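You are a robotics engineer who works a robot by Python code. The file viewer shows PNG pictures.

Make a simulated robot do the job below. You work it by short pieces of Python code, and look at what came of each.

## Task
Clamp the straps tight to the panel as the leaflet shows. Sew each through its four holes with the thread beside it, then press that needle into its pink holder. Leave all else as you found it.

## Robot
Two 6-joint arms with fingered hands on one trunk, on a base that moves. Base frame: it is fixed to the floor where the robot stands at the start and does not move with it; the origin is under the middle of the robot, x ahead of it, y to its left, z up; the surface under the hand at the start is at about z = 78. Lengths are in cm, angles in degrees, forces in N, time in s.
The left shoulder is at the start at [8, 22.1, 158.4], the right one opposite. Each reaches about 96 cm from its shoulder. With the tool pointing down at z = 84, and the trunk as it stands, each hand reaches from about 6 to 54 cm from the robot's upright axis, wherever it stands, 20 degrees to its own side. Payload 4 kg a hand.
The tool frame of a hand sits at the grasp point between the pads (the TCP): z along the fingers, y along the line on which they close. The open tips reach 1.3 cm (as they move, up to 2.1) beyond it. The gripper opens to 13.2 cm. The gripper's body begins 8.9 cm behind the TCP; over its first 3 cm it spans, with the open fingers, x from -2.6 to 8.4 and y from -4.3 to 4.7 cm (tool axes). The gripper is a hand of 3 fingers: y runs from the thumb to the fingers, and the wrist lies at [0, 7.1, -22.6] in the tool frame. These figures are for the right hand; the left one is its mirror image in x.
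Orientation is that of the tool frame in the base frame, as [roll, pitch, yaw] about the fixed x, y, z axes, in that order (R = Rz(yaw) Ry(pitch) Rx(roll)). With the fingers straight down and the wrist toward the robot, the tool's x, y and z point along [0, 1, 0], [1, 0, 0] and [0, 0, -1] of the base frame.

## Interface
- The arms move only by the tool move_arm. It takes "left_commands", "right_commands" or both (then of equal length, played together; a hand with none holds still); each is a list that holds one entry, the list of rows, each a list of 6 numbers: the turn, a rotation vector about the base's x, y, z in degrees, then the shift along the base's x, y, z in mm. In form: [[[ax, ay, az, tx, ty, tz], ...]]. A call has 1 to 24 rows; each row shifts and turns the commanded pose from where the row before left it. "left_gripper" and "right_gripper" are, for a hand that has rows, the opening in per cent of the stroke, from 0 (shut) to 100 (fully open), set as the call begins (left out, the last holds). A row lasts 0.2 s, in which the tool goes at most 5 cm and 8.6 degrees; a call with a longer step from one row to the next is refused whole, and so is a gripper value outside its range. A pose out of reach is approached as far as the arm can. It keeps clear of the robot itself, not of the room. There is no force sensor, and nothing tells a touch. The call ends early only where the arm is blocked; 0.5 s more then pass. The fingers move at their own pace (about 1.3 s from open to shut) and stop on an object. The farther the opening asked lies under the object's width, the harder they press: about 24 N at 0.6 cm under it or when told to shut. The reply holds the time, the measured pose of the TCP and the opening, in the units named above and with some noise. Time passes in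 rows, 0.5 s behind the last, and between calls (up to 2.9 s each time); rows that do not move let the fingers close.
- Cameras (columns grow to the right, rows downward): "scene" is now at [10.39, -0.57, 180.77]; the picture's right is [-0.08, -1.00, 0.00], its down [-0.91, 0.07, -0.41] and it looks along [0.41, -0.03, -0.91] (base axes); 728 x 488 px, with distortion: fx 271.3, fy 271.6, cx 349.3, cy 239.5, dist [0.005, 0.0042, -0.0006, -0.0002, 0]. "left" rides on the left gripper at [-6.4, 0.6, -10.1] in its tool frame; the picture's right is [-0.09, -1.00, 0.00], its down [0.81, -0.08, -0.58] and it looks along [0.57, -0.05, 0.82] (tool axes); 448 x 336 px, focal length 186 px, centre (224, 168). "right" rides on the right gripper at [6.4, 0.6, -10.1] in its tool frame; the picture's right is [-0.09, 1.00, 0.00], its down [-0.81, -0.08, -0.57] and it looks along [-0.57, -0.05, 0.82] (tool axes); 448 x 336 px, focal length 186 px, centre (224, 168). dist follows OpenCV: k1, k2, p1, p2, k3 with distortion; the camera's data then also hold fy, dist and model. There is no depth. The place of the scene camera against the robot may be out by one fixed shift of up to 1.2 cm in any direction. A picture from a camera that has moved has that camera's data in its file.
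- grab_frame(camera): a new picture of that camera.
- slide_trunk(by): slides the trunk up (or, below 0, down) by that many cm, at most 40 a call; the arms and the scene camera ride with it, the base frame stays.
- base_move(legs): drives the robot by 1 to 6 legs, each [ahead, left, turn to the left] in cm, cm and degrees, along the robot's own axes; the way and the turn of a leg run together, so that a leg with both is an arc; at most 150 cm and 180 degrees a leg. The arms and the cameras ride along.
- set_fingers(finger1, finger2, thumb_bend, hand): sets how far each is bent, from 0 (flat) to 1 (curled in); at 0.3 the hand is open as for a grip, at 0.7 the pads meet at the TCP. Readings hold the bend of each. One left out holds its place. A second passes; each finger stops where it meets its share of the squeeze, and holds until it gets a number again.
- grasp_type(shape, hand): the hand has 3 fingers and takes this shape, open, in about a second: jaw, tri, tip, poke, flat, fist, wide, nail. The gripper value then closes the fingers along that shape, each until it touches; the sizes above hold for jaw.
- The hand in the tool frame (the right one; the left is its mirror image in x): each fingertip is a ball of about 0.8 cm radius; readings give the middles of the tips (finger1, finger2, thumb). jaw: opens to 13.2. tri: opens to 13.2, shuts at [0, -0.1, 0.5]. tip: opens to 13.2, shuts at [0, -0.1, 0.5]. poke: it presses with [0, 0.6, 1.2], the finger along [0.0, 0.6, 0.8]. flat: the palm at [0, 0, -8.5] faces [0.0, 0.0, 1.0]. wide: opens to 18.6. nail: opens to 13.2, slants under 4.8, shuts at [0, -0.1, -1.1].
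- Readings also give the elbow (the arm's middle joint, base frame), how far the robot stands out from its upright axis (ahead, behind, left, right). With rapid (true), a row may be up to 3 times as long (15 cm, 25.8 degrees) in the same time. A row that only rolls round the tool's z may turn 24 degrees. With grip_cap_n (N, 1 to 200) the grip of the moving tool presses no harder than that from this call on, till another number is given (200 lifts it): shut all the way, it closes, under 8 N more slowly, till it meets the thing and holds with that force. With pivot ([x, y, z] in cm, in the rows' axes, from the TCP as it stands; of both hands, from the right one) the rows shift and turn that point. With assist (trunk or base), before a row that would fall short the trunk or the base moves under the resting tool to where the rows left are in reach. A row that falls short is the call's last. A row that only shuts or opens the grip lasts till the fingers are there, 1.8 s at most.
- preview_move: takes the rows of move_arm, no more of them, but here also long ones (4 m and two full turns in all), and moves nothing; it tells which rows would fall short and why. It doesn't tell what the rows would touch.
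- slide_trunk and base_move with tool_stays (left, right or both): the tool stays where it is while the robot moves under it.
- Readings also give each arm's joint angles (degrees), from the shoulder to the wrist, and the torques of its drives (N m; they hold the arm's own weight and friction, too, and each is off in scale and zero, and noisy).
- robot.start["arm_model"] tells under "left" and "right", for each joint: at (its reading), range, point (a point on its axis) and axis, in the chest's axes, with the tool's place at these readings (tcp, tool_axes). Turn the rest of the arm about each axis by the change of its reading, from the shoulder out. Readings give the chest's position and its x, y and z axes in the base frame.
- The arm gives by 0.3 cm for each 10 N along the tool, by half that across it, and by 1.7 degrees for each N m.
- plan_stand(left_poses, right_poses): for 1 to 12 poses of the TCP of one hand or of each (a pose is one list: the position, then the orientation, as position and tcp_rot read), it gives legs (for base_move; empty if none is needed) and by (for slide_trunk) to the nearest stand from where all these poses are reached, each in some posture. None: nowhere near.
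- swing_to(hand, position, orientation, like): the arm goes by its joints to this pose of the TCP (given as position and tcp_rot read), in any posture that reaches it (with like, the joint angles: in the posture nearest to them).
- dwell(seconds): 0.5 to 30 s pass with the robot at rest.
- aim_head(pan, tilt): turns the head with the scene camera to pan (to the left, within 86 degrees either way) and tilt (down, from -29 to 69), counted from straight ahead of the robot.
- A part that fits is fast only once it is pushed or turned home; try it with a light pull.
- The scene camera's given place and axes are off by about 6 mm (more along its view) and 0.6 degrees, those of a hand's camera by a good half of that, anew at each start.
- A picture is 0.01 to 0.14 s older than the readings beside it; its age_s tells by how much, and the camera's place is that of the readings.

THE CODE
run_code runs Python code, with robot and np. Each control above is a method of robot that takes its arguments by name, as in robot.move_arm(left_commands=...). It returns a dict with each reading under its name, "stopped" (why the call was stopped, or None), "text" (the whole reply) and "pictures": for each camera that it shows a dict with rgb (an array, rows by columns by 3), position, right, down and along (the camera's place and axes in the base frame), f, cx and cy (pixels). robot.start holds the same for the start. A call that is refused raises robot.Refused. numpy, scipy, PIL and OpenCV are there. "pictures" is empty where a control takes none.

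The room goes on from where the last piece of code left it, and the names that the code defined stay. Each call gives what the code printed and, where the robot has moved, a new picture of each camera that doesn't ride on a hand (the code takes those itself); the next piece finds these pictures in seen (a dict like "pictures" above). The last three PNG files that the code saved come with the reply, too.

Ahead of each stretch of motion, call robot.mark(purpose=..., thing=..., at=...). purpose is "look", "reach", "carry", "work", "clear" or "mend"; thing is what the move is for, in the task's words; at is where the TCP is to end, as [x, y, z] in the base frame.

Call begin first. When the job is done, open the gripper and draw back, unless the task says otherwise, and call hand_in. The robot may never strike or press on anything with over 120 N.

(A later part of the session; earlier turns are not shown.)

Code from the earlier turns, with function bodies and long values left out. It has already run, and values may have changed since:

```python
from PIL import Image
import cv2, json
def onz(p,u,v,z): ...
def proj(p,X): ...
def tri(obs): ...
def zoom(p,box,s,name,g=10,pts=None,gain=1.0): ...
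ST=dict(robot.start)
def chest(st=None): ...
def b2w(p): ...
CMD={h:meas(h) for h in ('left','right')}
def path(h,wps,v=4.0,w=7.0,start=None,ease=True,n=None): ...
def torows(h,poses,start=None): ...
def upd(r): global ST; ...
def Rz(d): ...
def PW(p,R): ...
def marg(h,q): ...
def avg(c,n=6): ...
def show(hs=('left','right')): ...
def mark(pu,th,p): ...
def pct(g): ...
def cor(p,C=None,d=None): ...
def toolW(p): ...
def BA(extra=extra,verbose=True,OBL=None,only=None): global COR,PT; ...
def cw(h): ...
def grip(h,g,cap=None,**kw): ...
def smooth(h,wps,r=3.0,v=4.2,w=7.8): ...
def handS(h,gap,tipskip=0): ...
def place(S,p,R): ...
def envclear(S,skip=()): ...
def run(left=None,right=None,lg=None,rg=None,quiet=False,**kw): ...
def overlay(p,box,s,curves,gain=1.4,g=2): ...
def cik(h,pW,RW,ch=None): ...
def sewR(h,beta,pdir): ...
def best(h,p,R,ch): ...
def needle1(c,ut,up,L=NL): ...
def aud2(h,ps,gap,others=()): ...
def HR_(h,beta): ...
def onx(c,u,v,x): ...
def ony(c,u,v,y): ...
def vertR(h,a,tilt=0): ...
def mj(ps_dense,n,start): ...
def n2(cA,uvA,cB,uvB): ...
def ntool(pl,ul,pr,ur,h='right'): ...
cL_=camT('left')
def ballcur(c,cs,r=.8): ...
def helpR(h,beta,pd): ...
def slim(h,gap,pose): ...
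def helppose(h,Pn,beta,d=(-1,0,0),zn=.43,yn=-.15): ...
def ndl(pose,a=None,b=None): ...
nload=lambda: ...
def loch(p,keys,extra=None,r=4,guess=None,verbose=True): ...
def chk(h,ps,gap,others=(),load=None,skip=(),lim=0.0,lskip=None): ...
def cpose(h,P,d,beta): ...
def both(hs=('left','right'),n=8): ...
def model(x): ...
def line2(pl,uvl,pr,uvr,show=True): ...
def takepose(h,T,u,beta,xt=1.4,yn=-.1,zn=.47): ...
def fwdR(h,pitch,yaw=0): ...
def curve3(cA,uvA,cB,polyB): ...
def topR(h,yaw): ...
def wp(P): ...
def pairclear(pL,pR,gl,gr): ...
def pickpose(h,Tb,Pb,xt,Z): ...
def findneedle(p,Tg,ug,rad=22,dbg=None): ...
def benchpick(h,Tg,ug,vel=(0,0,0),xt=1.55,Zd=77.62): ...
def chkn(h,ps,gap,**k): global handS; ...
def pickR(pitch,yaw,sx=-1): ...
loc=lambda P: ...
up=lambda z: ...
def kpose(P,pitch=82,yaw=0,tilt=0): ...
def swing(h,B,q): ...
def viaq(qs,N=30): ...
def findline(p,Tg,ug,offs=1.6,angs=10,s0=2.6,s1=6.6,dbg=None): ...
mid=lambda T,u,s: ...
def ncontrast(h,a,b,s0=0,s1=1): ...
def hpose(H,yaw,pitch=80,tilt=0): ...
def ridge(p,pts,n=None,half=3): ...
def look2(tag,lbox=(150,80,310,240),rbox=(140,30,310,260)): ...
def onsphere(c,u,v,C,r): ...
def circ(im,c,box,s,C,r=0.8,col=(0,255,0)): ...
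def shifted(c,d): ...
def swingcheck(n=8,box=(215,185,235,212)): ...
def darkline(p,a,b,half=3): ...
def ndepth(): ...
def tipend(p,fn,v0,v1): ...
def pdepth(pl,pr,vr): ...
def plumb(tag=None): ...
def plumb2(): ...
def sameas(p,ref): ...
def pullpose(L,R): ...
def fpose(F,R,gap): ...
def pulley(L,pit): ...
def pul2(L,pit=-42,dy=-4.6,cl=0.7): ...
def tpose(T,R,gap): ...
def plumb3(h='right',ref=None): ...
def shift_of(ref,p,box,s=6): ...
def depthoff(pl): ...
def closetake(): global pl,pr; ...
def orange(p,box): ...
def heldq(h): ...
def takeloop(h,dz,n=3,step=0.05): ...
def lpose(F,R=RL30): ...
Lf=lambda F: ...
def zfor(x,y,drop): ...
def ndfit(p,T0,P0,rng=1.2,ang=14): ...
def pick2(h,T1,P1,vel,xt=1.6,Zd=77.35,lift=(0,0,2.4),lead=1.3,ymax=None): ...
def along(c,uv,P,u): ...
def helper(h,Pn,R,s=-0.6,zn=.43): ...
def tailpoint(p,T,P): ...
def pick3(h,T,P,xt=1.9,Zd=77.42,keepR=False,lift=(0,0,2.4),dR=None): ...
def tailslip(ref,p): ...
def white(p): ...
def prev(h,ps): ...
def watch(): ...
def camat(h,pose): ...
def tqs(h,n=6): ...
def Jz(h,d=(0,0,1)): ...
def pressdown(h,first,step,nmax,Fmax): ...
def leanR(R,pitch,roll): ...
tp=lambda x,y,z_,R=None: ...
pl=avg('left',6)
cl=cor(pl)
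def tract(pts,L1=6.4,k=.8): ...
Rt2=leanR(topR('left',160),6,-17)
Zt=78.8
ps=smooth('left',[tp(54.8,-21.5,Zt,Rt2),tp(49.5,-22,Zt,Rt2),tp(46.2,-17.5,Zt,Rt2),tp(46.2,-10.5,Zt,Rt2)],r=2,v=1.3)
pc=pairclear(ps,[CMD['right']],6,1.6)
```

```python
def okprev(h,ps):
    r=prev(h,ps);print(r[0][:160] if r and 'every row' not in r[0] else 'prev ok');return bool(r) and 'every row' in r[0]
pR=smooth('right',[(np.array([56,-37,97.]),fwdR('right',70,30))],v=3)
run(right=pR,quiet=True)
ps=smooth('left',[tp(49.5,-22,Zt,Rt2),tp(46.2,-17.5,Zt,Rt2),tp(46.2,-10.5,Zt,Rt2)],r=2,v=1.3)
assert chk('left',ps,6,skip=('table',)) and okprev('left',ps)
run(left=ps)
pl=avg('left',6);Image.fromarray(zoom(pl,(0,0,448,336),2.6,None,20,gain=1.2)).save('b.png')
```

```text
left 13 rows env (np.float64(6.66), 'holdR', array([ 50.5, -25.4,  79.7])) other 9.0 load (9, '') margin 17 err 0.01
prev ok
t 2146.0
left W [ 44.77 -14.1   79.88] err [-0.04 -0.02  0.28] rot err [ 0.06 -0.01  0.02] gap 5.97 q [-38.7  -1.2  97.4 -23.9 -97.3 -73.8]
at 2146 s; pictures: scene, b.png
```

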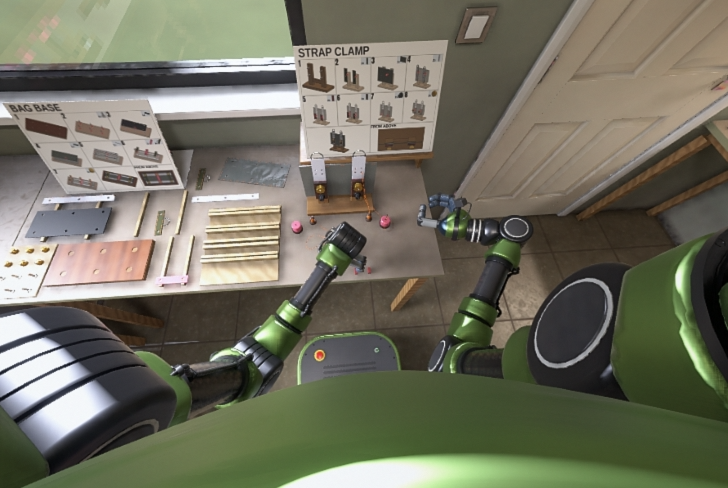

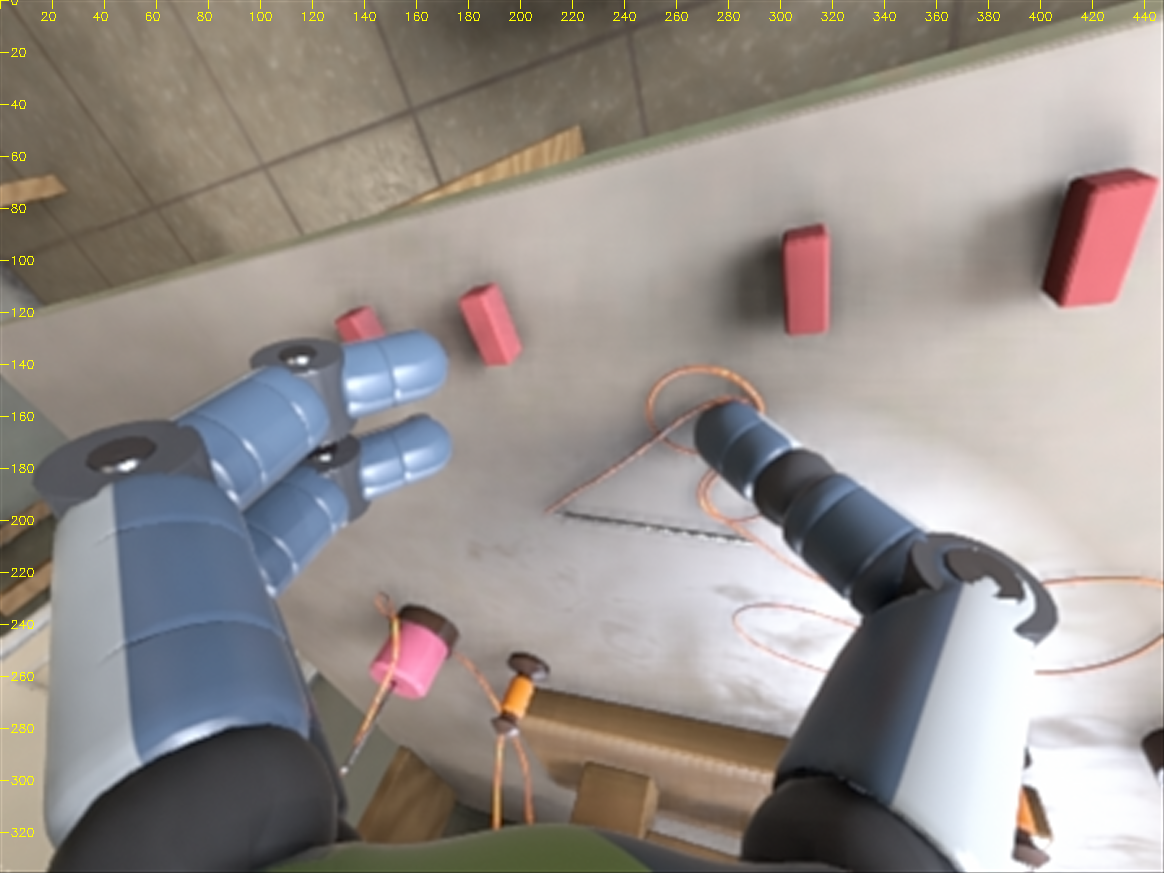

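```python
pl=avg('left',8);cl=cor(pl)
Image.fromarray(zoom(pl,(190,130,330,240),8,None,10,gain=1.2)).save('b.png')
T=onz(cl,210.5,196.8,78.12);Pq=onz(cl,286,207.7,78.12);print(T,Pq,np.degrees(np.arctan2(*(T-Pq)[1::-1])))
c0=chest()
for dz in (-6,0,3,5,7):
    ch=(c0[0]+[0,0,dz],c0[1]);print(dz,[best('left',np.array([50,-15,77.4]),topR('left',y),ch)[:36] for y in (-120,-100)])
```

```text
[ 50.14 -17.23  78.12] [ 51.14 -10.5   78.12] -98.44834818468476
-6 ['lim -18', 'lim -15']
0 ['lim -7', 'lim -5']
3 ['[-33, 26, 50, 2, -116, 3] m0', '[-31, 25, 52, 14, -114, 21] m0 | [-3']
5 ['[-33, 28, 43, 2, -111, 3] m3', '[-31, 26, 45, 14, -110, 20] m5 | [-3']
7 ['[-33, 31, 34, 2, -105, 2] m10', '[-31, 29, 37, 13, -104, 19] m10 | [-']
at 2149 s; pictures: b.png
```

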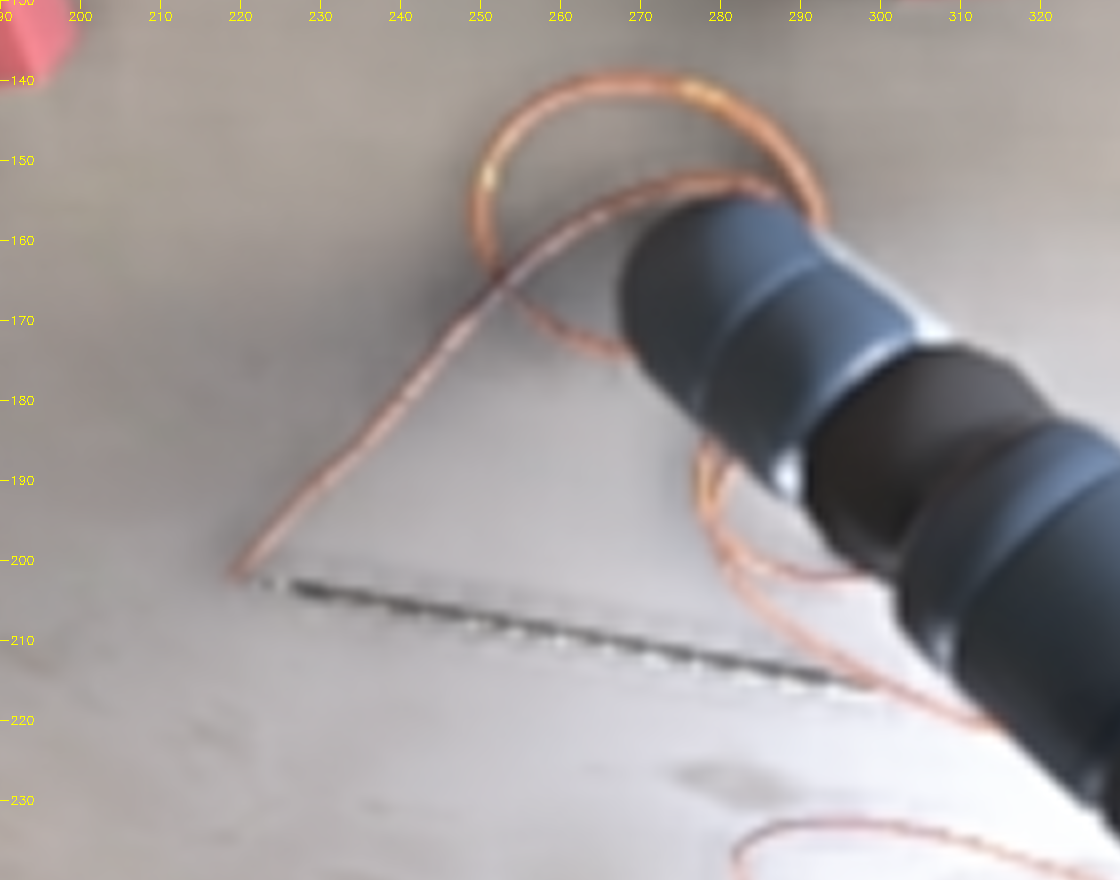

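```python
def trunk(by):
    r=upd(robot.slide_trunk(by=by))
    for h in ('left','right'): CMD[h]=(CMD[h][0]+[0,0,by],CMD[h][1])
    print(r['stopped'],b2w(chest()[0]).round(1));show(['left','right'])
mark('reach','left needle',[52,-14.5,77.4])
trunk(7)
pl=avg('left',6);cl=cor(pl);Image.fromarray(zoom(pl,(140,40,380,260),4.4,None,10,gain=1.2,pts=None)).save('b.png');print(proj(cl,np.array([[50.8,-16.4,78.1],[52,-9.3,78.1]])))
```

```text
None [  5.3 -12.8 147.9]
left W [ 44.6  -13.96  86.24] err [-0.21  0.11 -0.35] rot err [-0.3   0.21  0.07] gap 5.99 q [-38.4  -1.6  97.3 -23.5 -96.9 -73.8]
right W [ 55.99 -37.12 103.95] err [-0.01 -0.12 -0.05] rot err [-0.05 -0.36 -0.42] gap 1.59 q [  35.5   -7.4  105.9   76.9 -107.4   17.1]
[[236.94 163.66]
 [300.84 170.2 ]]
at 2151 s; pictures: scene, b.png
```

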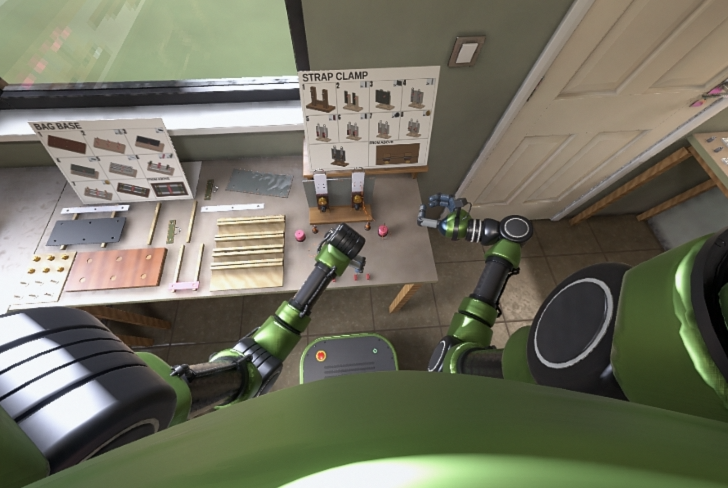

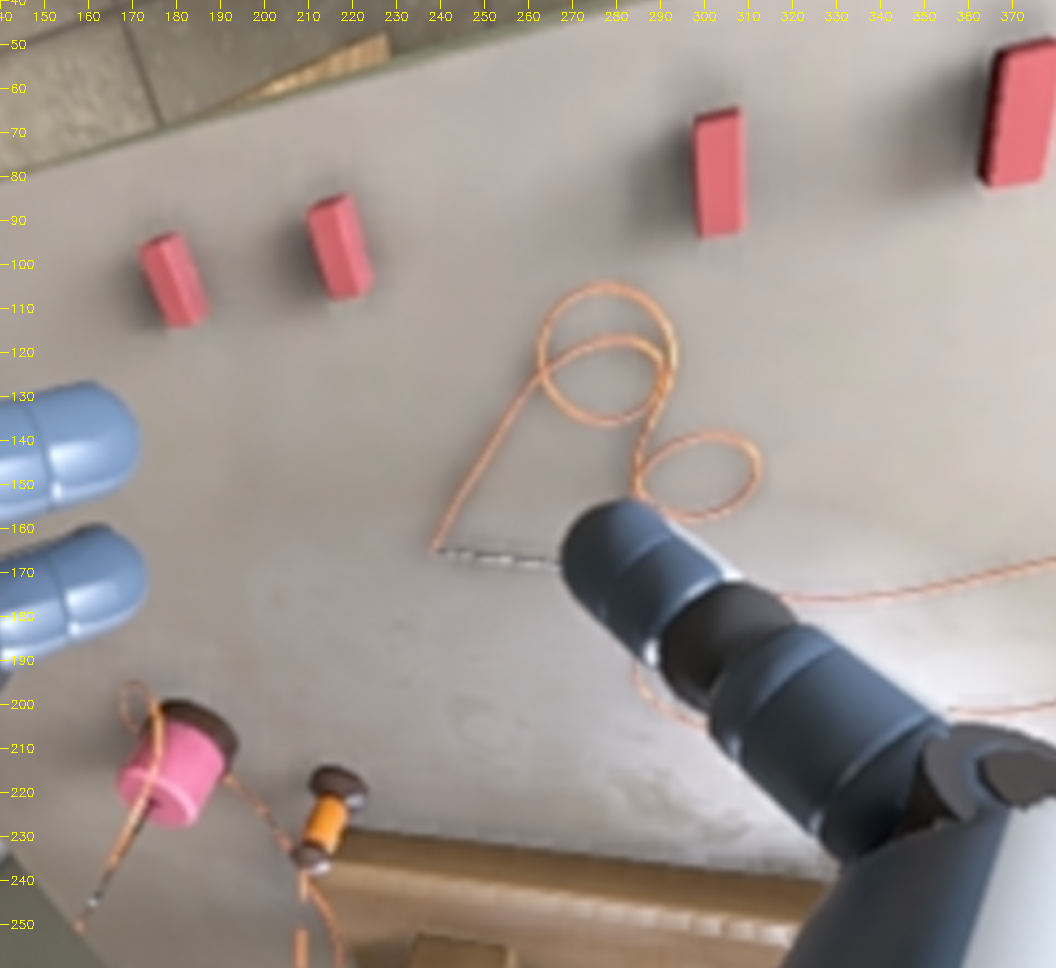

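```python
T=onz(cl,238.5,165,78.12);Pq=onz(cl,266,168.2,78.12);Pq=T+(Pq-T)/np.linalg.norm(Pq-T)*7.25;print(T,Pq,np.degrees(np.arctan2(*(T-Pq)[1::-1])))
G=pickpose('left',T,Pq,1.85,79.3)
ps=smooth('left',[((48.5,-14.5,82),leanR(topR('left',205),3,-10)),G],r=3,v=2.5)
assert chkn('left',ps,1.8) and okprev('left',ps)
run(left=ps,lg=pct(1.8),grip_cap_n=15)
pl=avg('left',6);T1,P1=tailpoint(pl,T,Pq);print(T1,P1);cl=cor(pl)
Image.fromarray(overlay(pl,(160,100,300,250),6,[(proj(cl,np.array([T1,P1])),(0,255,0))],g=10)).save('b.png')
```

```text
[ 50.99 -16.24  78.12] [52.31 -9.11 78.12] -100.4400660010745
left 15 rows env (np.float64(1.63), 'table', array([ 51.5, -14.4,  79.3])) other 9.0 load (9, '') margin 2 err 0.00
prev ok
t 2157.3
left W [ 51.3  -14.32  79.25] err [-0.18  0.13 -0.05] rot err [ 0.11 -0.4   0.14] gap 1.71 q [ -29.9   26.8   44.9   12.5 -109.2   18.8]
[ 51.21 -16.46  78.12] [54.21 -9.86 78.12]
at 2157 s; pictures: scene, b.png
```

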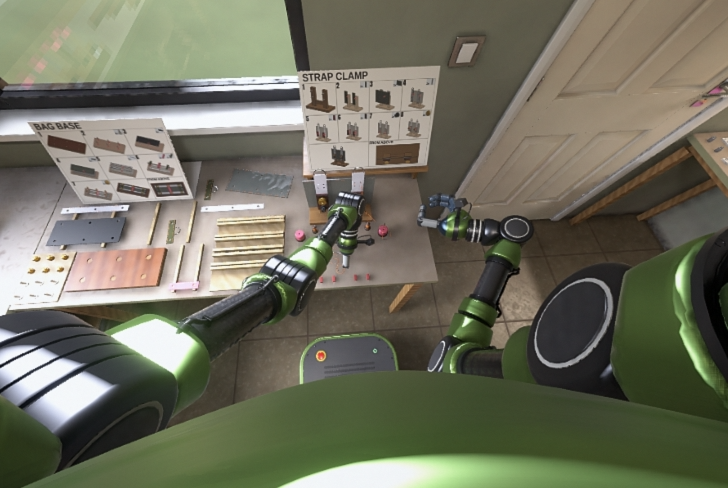

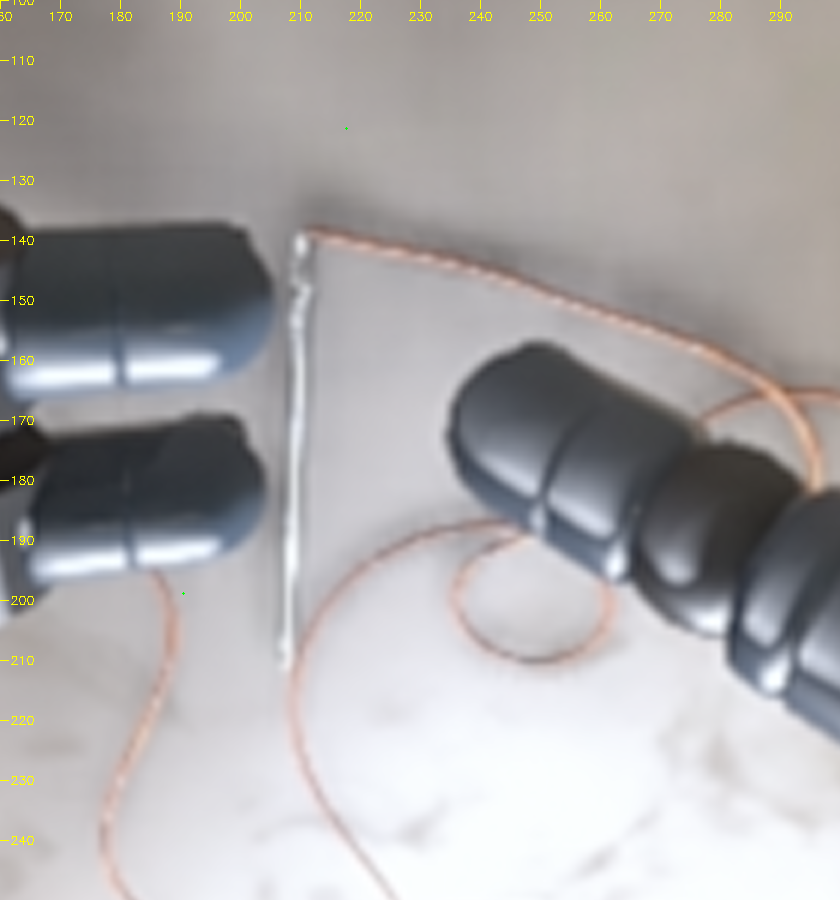

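```python
def ndfit2(p,T,P,Zn=78.12,rng=1.2,ang=14,pol=(1,-1)):
    """needle's line on the bench: a bright or a dark ridge that is not orange"""
    p['d']=np.zeros(6);c=cor(p);I=np.asarray(p['rgb'],np.float32);g=I.mean(2);o=(I[...,0]-I[...,2])/(I[...,0]+1)
    u0=(T-P)[:2];a0=np.arctan2(u0[1],u0[0]);M=(T+P)/2;ss=np.linspace(-3,2.6,28);b=(-1e9,)
    sm=lambda A,X:cv2.remap(A,*[np.ascontiguousarray(x,np.float32) for x in np.moveaxis(proj(c,X),-1,0)],cv2.INTER_LINEAR)
    for da in np.radians(np.arange(-ang,ang+.1,.5)):
        u=np.array([np.cos(a0+da),np.sin(a0+da),0]);n=np.array([-u[1],u[0],0]);of=np.arange(-rng,rng,.025)
        X=np.r_[M[:2],Zn]+of[:,None,None]*n+ss[None,:,None]*u
        c0=sm(g,X);l=sm(g,X+.24*n);r=sm(g,X-.24*n);ok=sm(o,X)<.25
        for s in pol:
            sc=(np.clip(np.minimum(s*(c0-l),s*(c0-r)),-10,25)*ok).mean(1);i=sc.argmax()
            if sc[i]>b[0]: b=(sc[i],np.r_[M[:2],Zn]+of[i]*n,u,n,s)
    sc,M,u,n,s=b;T=M+3.62*u;Tt=None
    for s_ in np.arange(-1.2,1.6,.04):
        v=sm(o,(T+s_*u+np.outer(np.arange(-.2,.21,.04),n))[None])
        if v.max()>.22: Tt=T+(s_+.05)*u;break
    print('fit %.1f pol %d'%(sc,s),'tail found' if Tt is not None else 'NO TAIL')
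    if Tt is not None:T=Tt
    return T,T-7.25*u,sc
T=onz(cl,210.3,138.5,78.12);Pq=onz(cl,207.5,212,78.12);print(T,Pq,np.linalg.norm(T-Pq))
pl=avg('left',3);T1,P1,sc=ndfit2(pl,T,Pq);print(T1,P1);cl=cor(pl)
Image.fromarray(overlay(pl,(160,100,300,250),6,[(proj(cl,np.linspace(T1,P1,12)),(0,255,0))],g=10)).save('b.png')
```

```text
[ 51.83 -15.3   78.12] [53.   -8.11 78.12] 7.290101692630433
fit 22.3 pol 1 tail found
[ 51.92 -15.02  78.12] [53.09 -7.86 78.12]
at 2160 s; pictures: b.png
```

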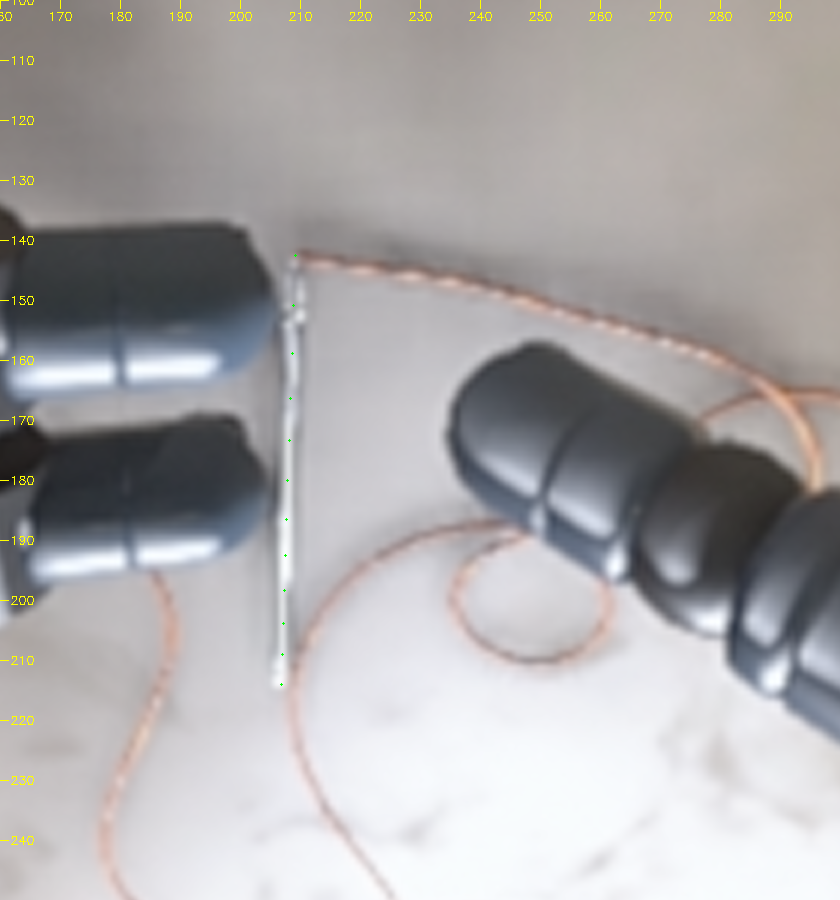

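```python
def pick4(h,T,P,xt=1.9,Zd=77.42,lift=(0,0,2.2),dR=None):
    kw={('lg' if h=='left' else 'rg'):pct(1.8)}
    p=avg(h,2);T,P,sc=ndfit2(p,T,P);assert sc>4;t,R=toolW(p);CMD[h]=PW(np.r_[t[:2],cw(h)[0][2]],cw(h)[1])
    G=pickpose(h,T,P,xt,78.4)
    run(**{h:smooth(h,[G],v=1.0)},**kw,grip_cap_n=15,quiet=True,force=True)
    p=avg(h,2);T,P,sc=ndfit2(p,T,P,rng=.7,ang=8);assert sc>4;t,R=toolW(p);print('in tool',R.T@(T-t),R.T@(P-t));CMD[h]=PW(np.r_[t[:2],cw(h)[0][2]],cw(h)[1])
    G=pickpose(h,T,P,xt,Zd)
    run(**{h:[PW(np.r_[G[0][:2],78.15],G[1]),PW(*G)]},quiet=True,force=True)
    p0=avg(h,1);grip(h,0,cap=5,force=True)
    for i in range(3):
        if ST[h+'_finger_gap']<0.06: break
        run(**{h:[CMD[h]]*2},quiet=True,force=True)
    p1=avg(h,2)
    run(**{h:path(h,[PW(G[0]+lift,G[1] if dR is None else dR@G[1])],v=0.8)},quiet=True,force=True);p2=avg(h,10);print(ST[h+'_fingertips'])
    Image.fromarray(np.hstack([zoom(q,(185,110,260,225),6.5,None,10,gain=1.3) for q in (p0,p1,p2)])).save('b.png');return p2
pl=pick4('left',T1,P1,xt=2.0,lift=(0,0,1.8))
```

```text
fit 22.4 pol 1 tail found
fit 21.5 pol 1 tail found
in tool [-1.82 -0.15  0.09] [ 5.43 -0.22  0.12]
t 2166.7 gap 0.53 [[-1.12, 0.85, -1.17], [1.16, 0.82, -1.07], [-0.03, -1.15, -1.36]] [0.75, 0.75, 0.55]
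[[-1.15, 0.34, -1.19], [1.21, 0.34, -1.1], [0.04, -0.72, -1.39]]
at 2169 s; pictures: scene, b.png
```

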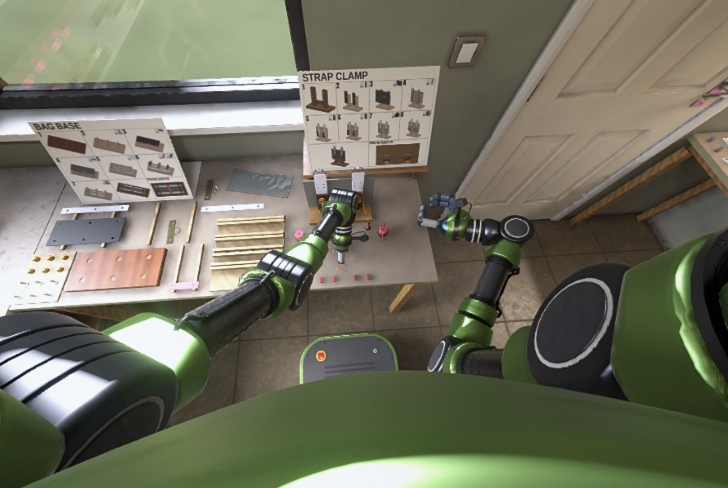

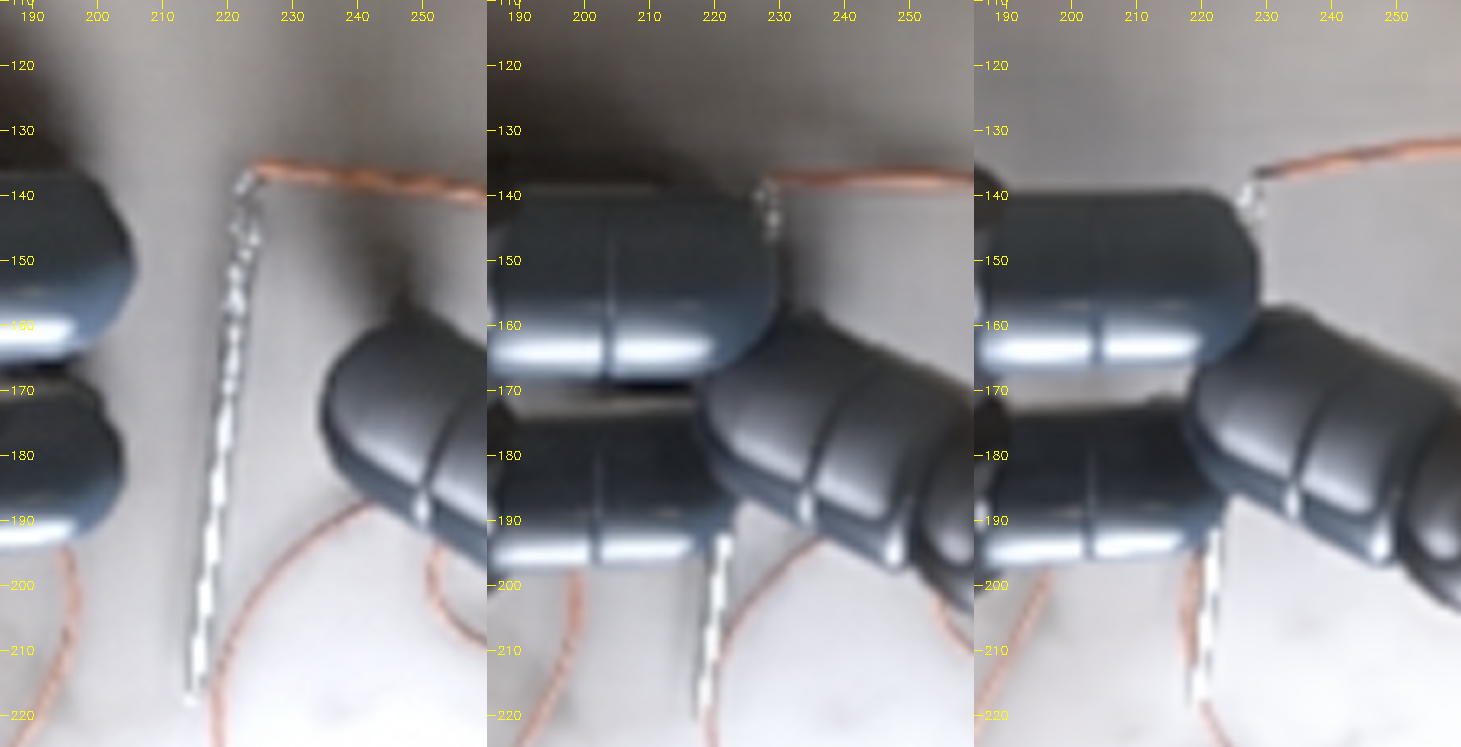

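```python
nT,nP=needle1(cL_,(228.6,137),(219.3,219.2),L=7.22);print(nT,nP)
T_,P_=onz(cL_,228.6,137,-.45),onz(cL_,219.3,219.2,-.45);print(T_,P_,np.linalg.norm(T_-P_))
print({k:np.round(PT[k],2).tolist() for k in ('sLa','sLb','sLc','sLd','bLa','bLb','bLc','bLd')})
Gpre=cpose('left',(66.3,-5.85,97.43),[1,.06,0],72);print(Gpre[0],best('left',*Gpre,chest()))
Ghi=(np.array([54,3,132.]),sewR('left',75,[1,0,0]));print(best('left',*Ghi,chest()))
pL=smooth('left',[((51,-11,83),leanR(topR('left',215),3,-10)),((51,-4,100),Rz(10)@sewR('left',40,[1,0,0])),Ghi],r=6,v=4.5)
print(chkn('left',pL,0,load=nload()),okprev('left',pL))
```

```text
[-1.85 -0.4  -0.44] [ 5.37 -0.45 -0.44]
[-1.85 -0.4  -0.45] [ 5.36 -0.45 -0.45] 7.209343024046426
{'sLa': [67.83, -5.78, 99.23], 'sLb': [67.83, -7.58, 99.23], 'sLc': [67.85, -5.78, 97.43], 'sLd': [67.85, -7.58, 97.43], 'bLa': [68.73, -5.65, 99.18], 'bLb': [68.73, -7.45, 99.2], 'bLc': [68.73, -5.66, 97.38], 'bLd': [68.73, -7.46, 97.4]}
[60.96 -6.71 97.69] [3, 14, 80, 32, -93, -88] m21 | [3, 14, 80, -148, 93, 92] m15
lim -27
left 20 rows env (np.float64(1.69), 'table', array([ 52.5, -12.7,  79.4])) other 9.0 load (np.float64(1.68), 'table', array([ 52.5, -12.7,  79.4])) margin 0 err 15.76
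left hand would fall short: row 12, 13, 14, 15, 16, 17, 18, 19, 20 (row 12: joint 5 at its end (1 is at the shoulder); short by 2.0 cm and 3.0 degrees; no clear
False False
at 2169 s; pictures: scene
```

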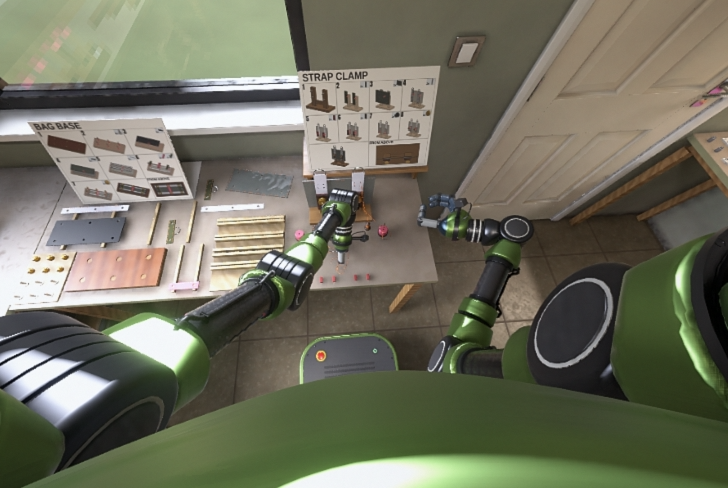

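```python
for P in ((54,3,130),(53,0,115),(52,-4,100)):
    for be in (60,90,110):
        o=[]
        for ya in (0,25,50,70):
            s=cik('left',np.array(P,float),Rz(ya)@sewR('left',be,[1,0,0]),chest())
            q=None if s is None else min(s,key=lambda q:q[4]);o.append('x' if q is None else '%d:%s m%d'%(ya,q.round(0).astype(int).tolist()[3:],marg('left',q)))
        print(P,be,' '.join(o))
```

```text
(54, 3, 130) 60 0:[42, -151, -65] m-35 25:[41, -149, -41] m-34 50:[30, -150, -20] m-34 70:[12, -150, -6] m-35
(54, 3, 130) 90 0:[71, -131, -59] m-15 25:[62, -120, -44] m-5 50:[43, -108, -30] m0 70:[18, -99, -13] m-8
(54, 3, 130) 110 0:[84, -119, -62] m-4 25:[74, -102, -54] m12 50:[56, -81, -44] m6 70:[27, -61, -23] m-1
(53, 0, 115) 60 0:[27, -131, -82] m-16 25:[24, -126, -58] m-11 50:[15, -120, -32] m-4 70:[4, -116, -9] m-1
(53, 0, 115) 90 0:[56, -118, -82] m-3 25:[51, -103, -66] m12 50:[38, -81, -47] m13 70:[13, -63, -15] m8
(53, 0, 115) 110 0:[72, -111, -86] m3 25:[70, -91, -77] m24 50:[61, -61, -66] m24 70:[30, -30, -32] m19
(52, -4, 100) 60 0:[21, -107, -87] m7 25:[18, -99, -62] m15 50:[11, -90, -32] m24 70:[1, -87, -2] m22
(52, -4, 100) 90 0:[49, -100, -99] m15 25:[49, -81, -82] m33 50:[40, -54, -57] m35 70:[3, -36, -4] m32
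(52, -4, 100) 110 0:[67, -98, -109] m17 25:[72, -76, -99] m38 50:[77, -42, -92] m44 70:[45, -4, -46] m39
at 2169 s; pictures: none, as the robot has not moved
```

```python
SL=lambda be,ya=0:Rz(ya)@sewR('left',be,[1,0,0])
Ghi=(np.array([54,1,128.]),SL(108,28))
pL=smooth('left',[((51,-11,83),leanR(topR('left',212),3,-14)),((52,-5,100),SL(65,20)),Ghi],r=6,v=4.5)
assert chkn('left',pL,0,load=nload()) and okprev('left',pL)
mark('carry','left needle: draw the coils out of its thread on the way to the first hole',Ghi[0])
run(left=pL)
ps_=avg('scene',6);pr=avg('right',6);pl=avg('left',6)
Image.fromarray(np.hstack([zoom(pl,(0,0,448,336),2,None,20),zoom(pr,(0,0,448,336),2,None,20)])).save('b.png')
Image.fromarray(zoom(ps_,(220,120,420,300),5,None,20)).save('a.png')
```

```text
left 21 rows env (np.float64(1.68), 'table', array([ 52.5, -12.7,  79.4])) other 9.0 load (np.float64(1.66), 'table', array([ 52.5, -12.7,  79.4])) margin 2 err 0.00
prev ok
t 2174.5
left W [ 53.99   1.19 127.8 ] err [-0.01  0.19 -0.2 ] rot err [-0.23  0.16  0.02] gap 0.02 q [ 21.9  -1.7 128.1  69.4 -99.  -54.1]
at 2175 s; pictures: scene, b.png, a.png
```

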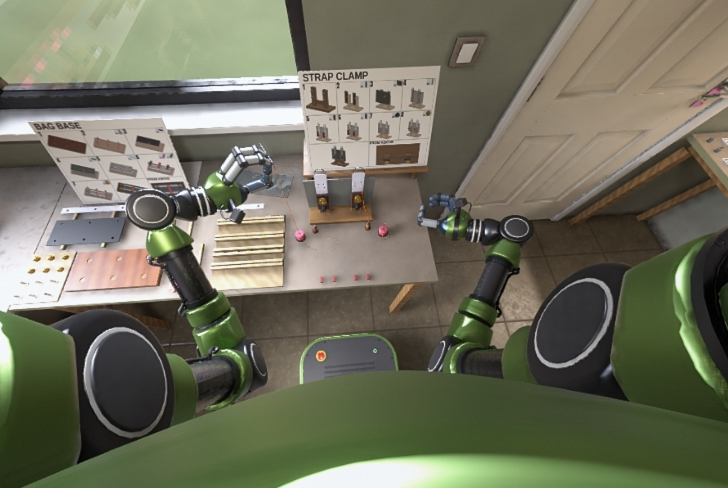

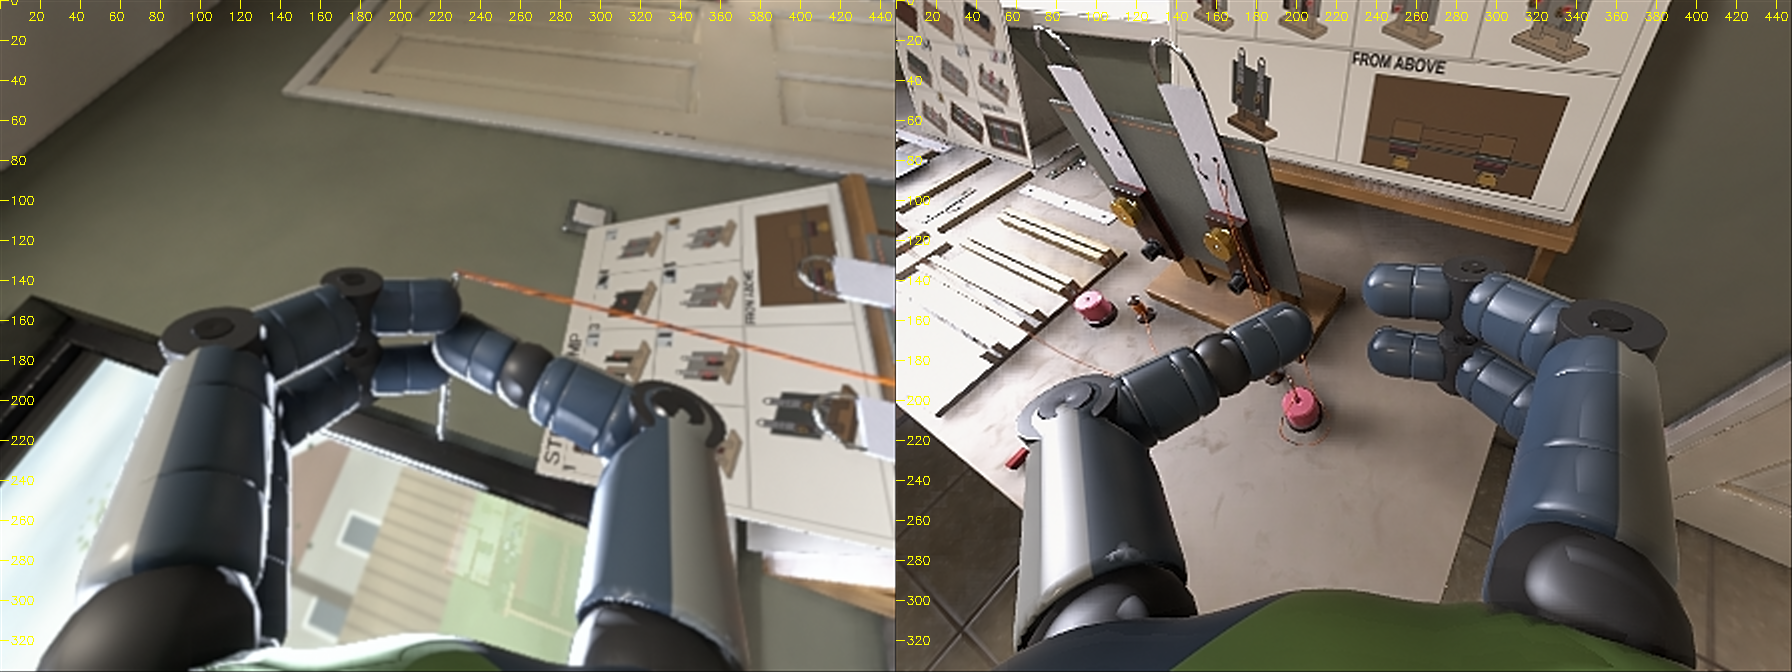

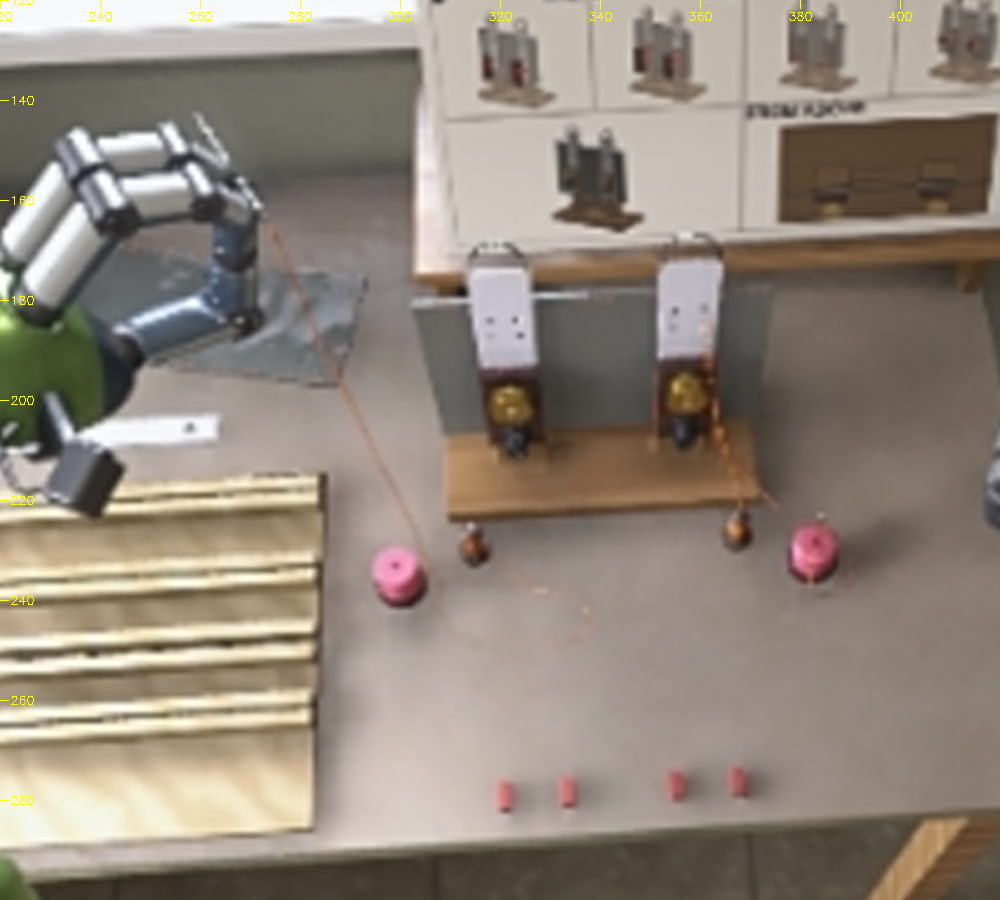

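```python
Gpre=cpose('left',(66.6,-5.87,97.43),[1,.06,0],72)
pL=smooth('left',[((55,-1.5,103),SL(85,12)),Gpre],r=5,v=4.0)
for pos,pi,ya in [((62,-13,97),72,35),((62,-12.5,98),70,25)]:
    G=(np.array(pos,float),fwdR('right',pi,ya));print(best('right',*G,chest())[:40],proj(camat('right',G),np.array([PT['sLa'],PT['sLb'],PT['sLc'],PT['sLd']])).round(0).tolist(),envclear(place(handS('right',1.6),*G)))
GRw=(np.array([61.5,-13,97.5]),fwdR('right',72,30))
pR=smooth('right',[((57,-22,100),fwdR('right',72,30)),GRw],r=4,v=2.5)
pc=pairclear(pL,pR,0,1.6);print(pc)
assert chkn('left',pL,0,load=nload()) and chkn('right',pR,1.6) and min(pc)>2
def prev2(pL,pR):
    n=max(len(pL),len(pR));assert n<=24;pL=pL+[pL[-1]]*(n-len(pL));pR=pR+[pR[-1]]*(n-len(pR))
    r=robot.preview_move(left_commands=[torows('left',pL)],right_commands=[torows('right',pR)]);o=[l for l in r['text'].split('\n') if 'reach' in l or 'short' in l];ok=all('short' not in l for l in o);print('prev2',ok,[l[:150] for l in o]);return ok
assert prev2(pL,pR)
mark('carry','left needle to the lower outer hole of the left strap',Gpre[0])
run(left=pL,right=pR)
pl,pr=avg('left',8),avg('right',8)
Image.fromarray(np.hstack([zoom(pl,(0,0,448,336),2,None,20),zoom(pr,(0,0,448,336),2,None,20)])).save('b.png')
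```

```text
[-5, -4, 89, 77, -71, 12] m44 | [-5, -4, [[188.0, 62.0], [204.0, 65.0], [192.0, 81.0], [208.0, 86.0]] (np.float64(2.7293905319982796), 'nutR')
[-11, -7, 96, 73, -56, 22] m51 | [-11, - [[177.0, 76.0], [195.0, 79.0], [183.0, 94.0], [199.0, 97.0]] (np.float64(3.8845954378899465), 'panelJ')
[31.2, 31.2, 30.3, 26.6, 23.1, 19.7, 16.0, 12.1, 8.1, 5.2, 2.9, 1.9]
left 10 rows env (np.float64(3.62), 'nutL', array([61.3, -6.7, 97.7])) other 9.0 load (np.float64(1.13), 'strapL', array([61.3, -6.7, 97.7])) margin 14 err 0.00
right 12 rows env (np.float64(3.56), 'nutR', array([ 61.5, -13. ,  97.5])) other 9.0 load (9, '') margin 9 err 0.00
Traceback (most recent call last):
  File "code755", line 8, in <module>
    assert chkn('left',pL,0,load=nload()) and chkn('right',pR,1.6) and min(pc)>2
           ^^^^^^^^^^^^^^^^^^^^^^^^^^^^^^^^^^^^^^^^^^^^^^^^^^^^^^^^^^^^^^^^^^^^^
AssertionError
at 2175 s; pictures: none, as the robot has not moved
```

```python
GRw=(np.array([62,-16,98.]),fwdR('right',72,35))
pR=smooth('right',[((58,-24,100),fwdR('right',72,32)),GRw],r=4,v=2.5)
pc=pairclear(pL,pR,0,1.6);print(pc)
def prev2(pL,pR):
    n=max(len(pL),len(pR));assert n<=24;pL=pL+[pL[-1]]*(n-len(pL));pR=pR+[pR[-1]]*(n-len(pR))
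    r=robot.preview_move(left_commands=[torows('left',pL)],right_commands=[torows('right',pR)]);o=[l for l in r['text'].split('\n') if 'reach' in l or 'short' in l];ok=all('short' not in l for l in o);print('prev2',ok,[l[:150] for l in o]);return ok
assert chkn('left',pL,0,load=nload()) and chkn('right',pR,1.6) and min(pc)>2 and prev2(pL,pR)
mark('carry','left needle to the lower outer hole of the left strap',Gpre[0])
run(left=pL,right=pR)
pl,pr=avg('left',8),avg('right',8)
Image.fromarray(np.hstack([zoom(pl,(0,0,448,336),2,None,20),zoom(pr,(0,0,448,336),2,None,20)])).save('b.png')
```

```text
[31.2, 31.2, 30.6, 27.1, 23.7, 20.4, 16.9, 13.0, 8.9, 6.0, 4.9]
left 10 rows env (np.float64(3.62), 'nutL', array([61.3, -6.7, 97.7])) other 9.0 load (np.float64(1.13), 'strapL', array([61.3, -6.7, 97.7])) margin 14 err 0.00
right 11 rows env (np.float64(3.35), 'nutR', array([ 62., -16.,  98.])) other 9.0 load (9, '') margin 9 err 0.00
prev2 True ['every row is in reach']
t 2180.2
left W [61.26 -6.64 97.46] err [-0.    0.1  -0.23] rot err [-0.56  0.35  0.08] gap 0.02 q [  3.   14.2  79.9  32.5 -93.8 -88.3]
right W [ 62.13 -16.28  97.93] err [ 0.13 -0.28 -0.07] rot err [-0.13 -0.05 -0.18] gap 1.59 q [  0.2  -4.6  92.1  76.6 -75.3  12.4]
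at 2180 s; pictures: scene, b.png
```

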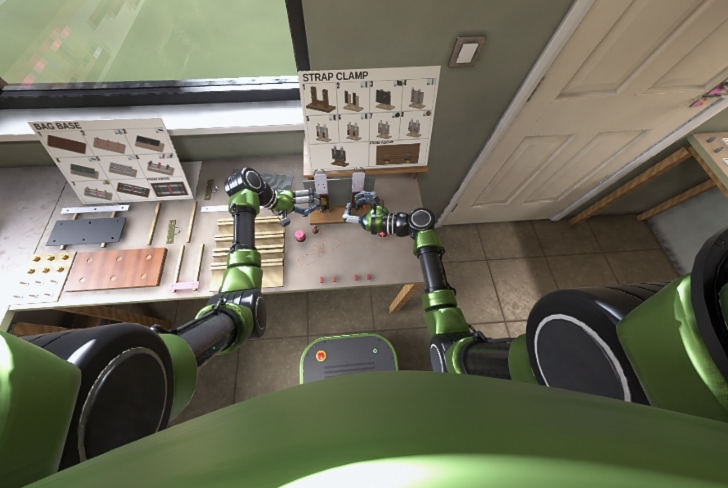

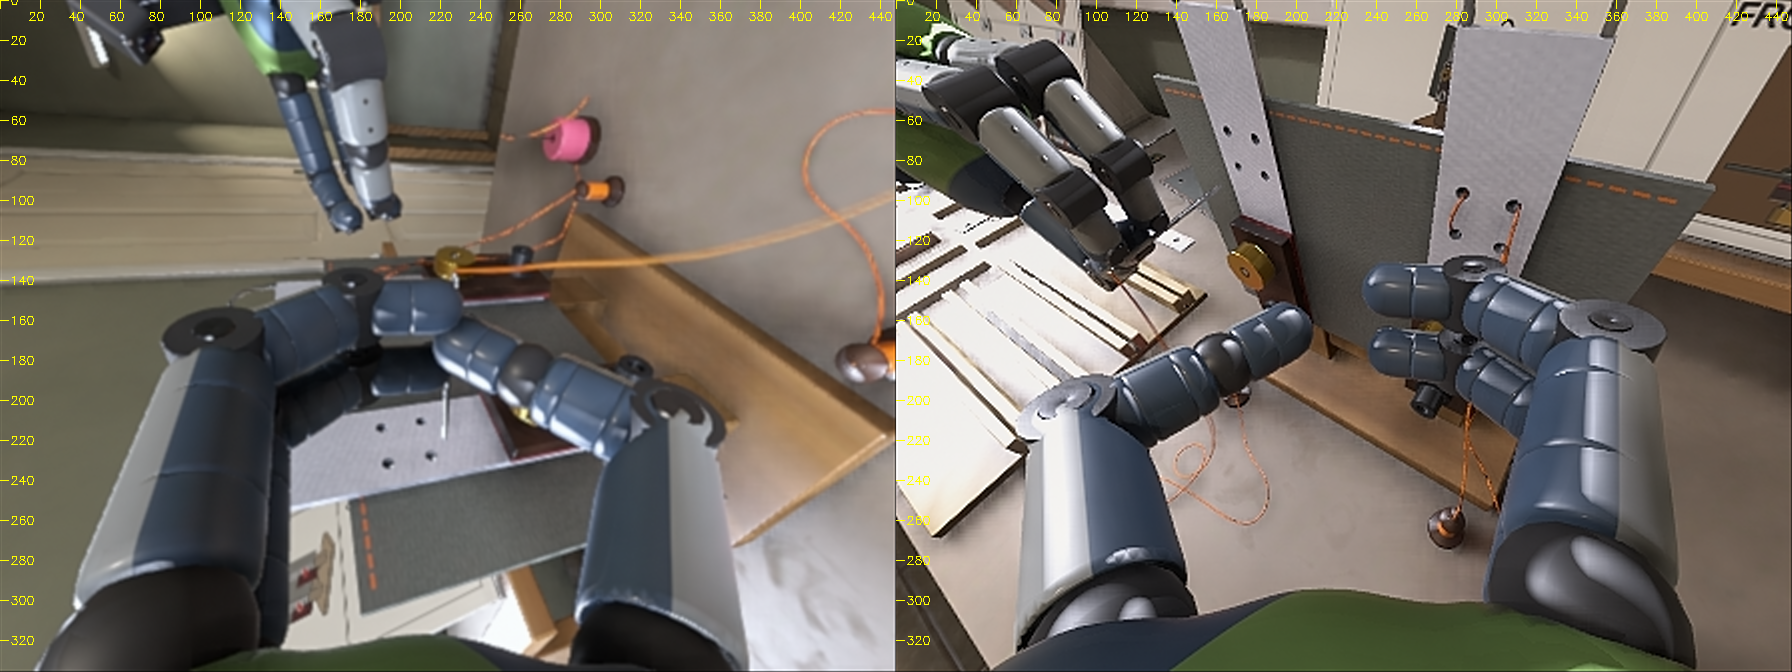

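```python
SK=['sLa','sLb','sLc','sLd']
pl,pr=avg('left',12),avg('right',12)
ol=loch(pl,SK,guess=[(194,231.5),(190,213.5),(215.5,228),(210,211)]);orr=loch(pr,SK,guess=[(166,65),(180,69.5),(171,83),(185,87.5)])
print(ol,orr)
for k in SK:
    p1=dict(pl,d=np.zeros(6));p2=dict(pr,d=np.zeros(6));print(k,tri([(cor(p1),*ol[k]),(cor(p2),*orr[k])]))
Image.fromarray(np.hstack([zoom(pl,(180,185,240,245),13,None,5,gain=1.2),zoom(pr,(130,55,190,115),13,None,5,gain=1.2)])).save('b.png')
```

```text
locate [ 0.05  0.08  0.02 -0.03 -0.    0.05] res px [ 0.   0.2 -0.1  0.2  0.2 -0.1 -0.2  0.1]
locate [-0.13  0.11 -0.01 -0.05 -0.02  0.15] res px [-0.1  0.3 -0.5 -0.1  0.3  0.2 -0.1 -0.3]
{'sLa': array([193.37, 231.53]), 'sLb': array([189.92, 213.74]), 'sLc': array([214.61, 227.66]), 'sLd': array([209.85, 210.58])} {'sLa': array([165.38,  65.25]), 'sLb': array([179.43,  69.34]), 'sLc': array([170.89,  82.97]), 'sLd': array([184.14,  87.57])}
sLa (array([67.96, -5.97, 99.24]), [[-0.6, 0.4], [0.2, 0.7]])
sLb (array([67.96, -7.8 , 99.21]), [[-0.4, 0.3], [0.1, 0.5]])
sLc (array([67.95, -5.93, 97.44]), [[-0.5, 0.4], [0.1, 0.6]])
sLd (array([67.95, -7.76, 97.39]), [[-0.4, 0.3], [0.1, 0.5]])
at 2181 s; pictures: b.png
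```

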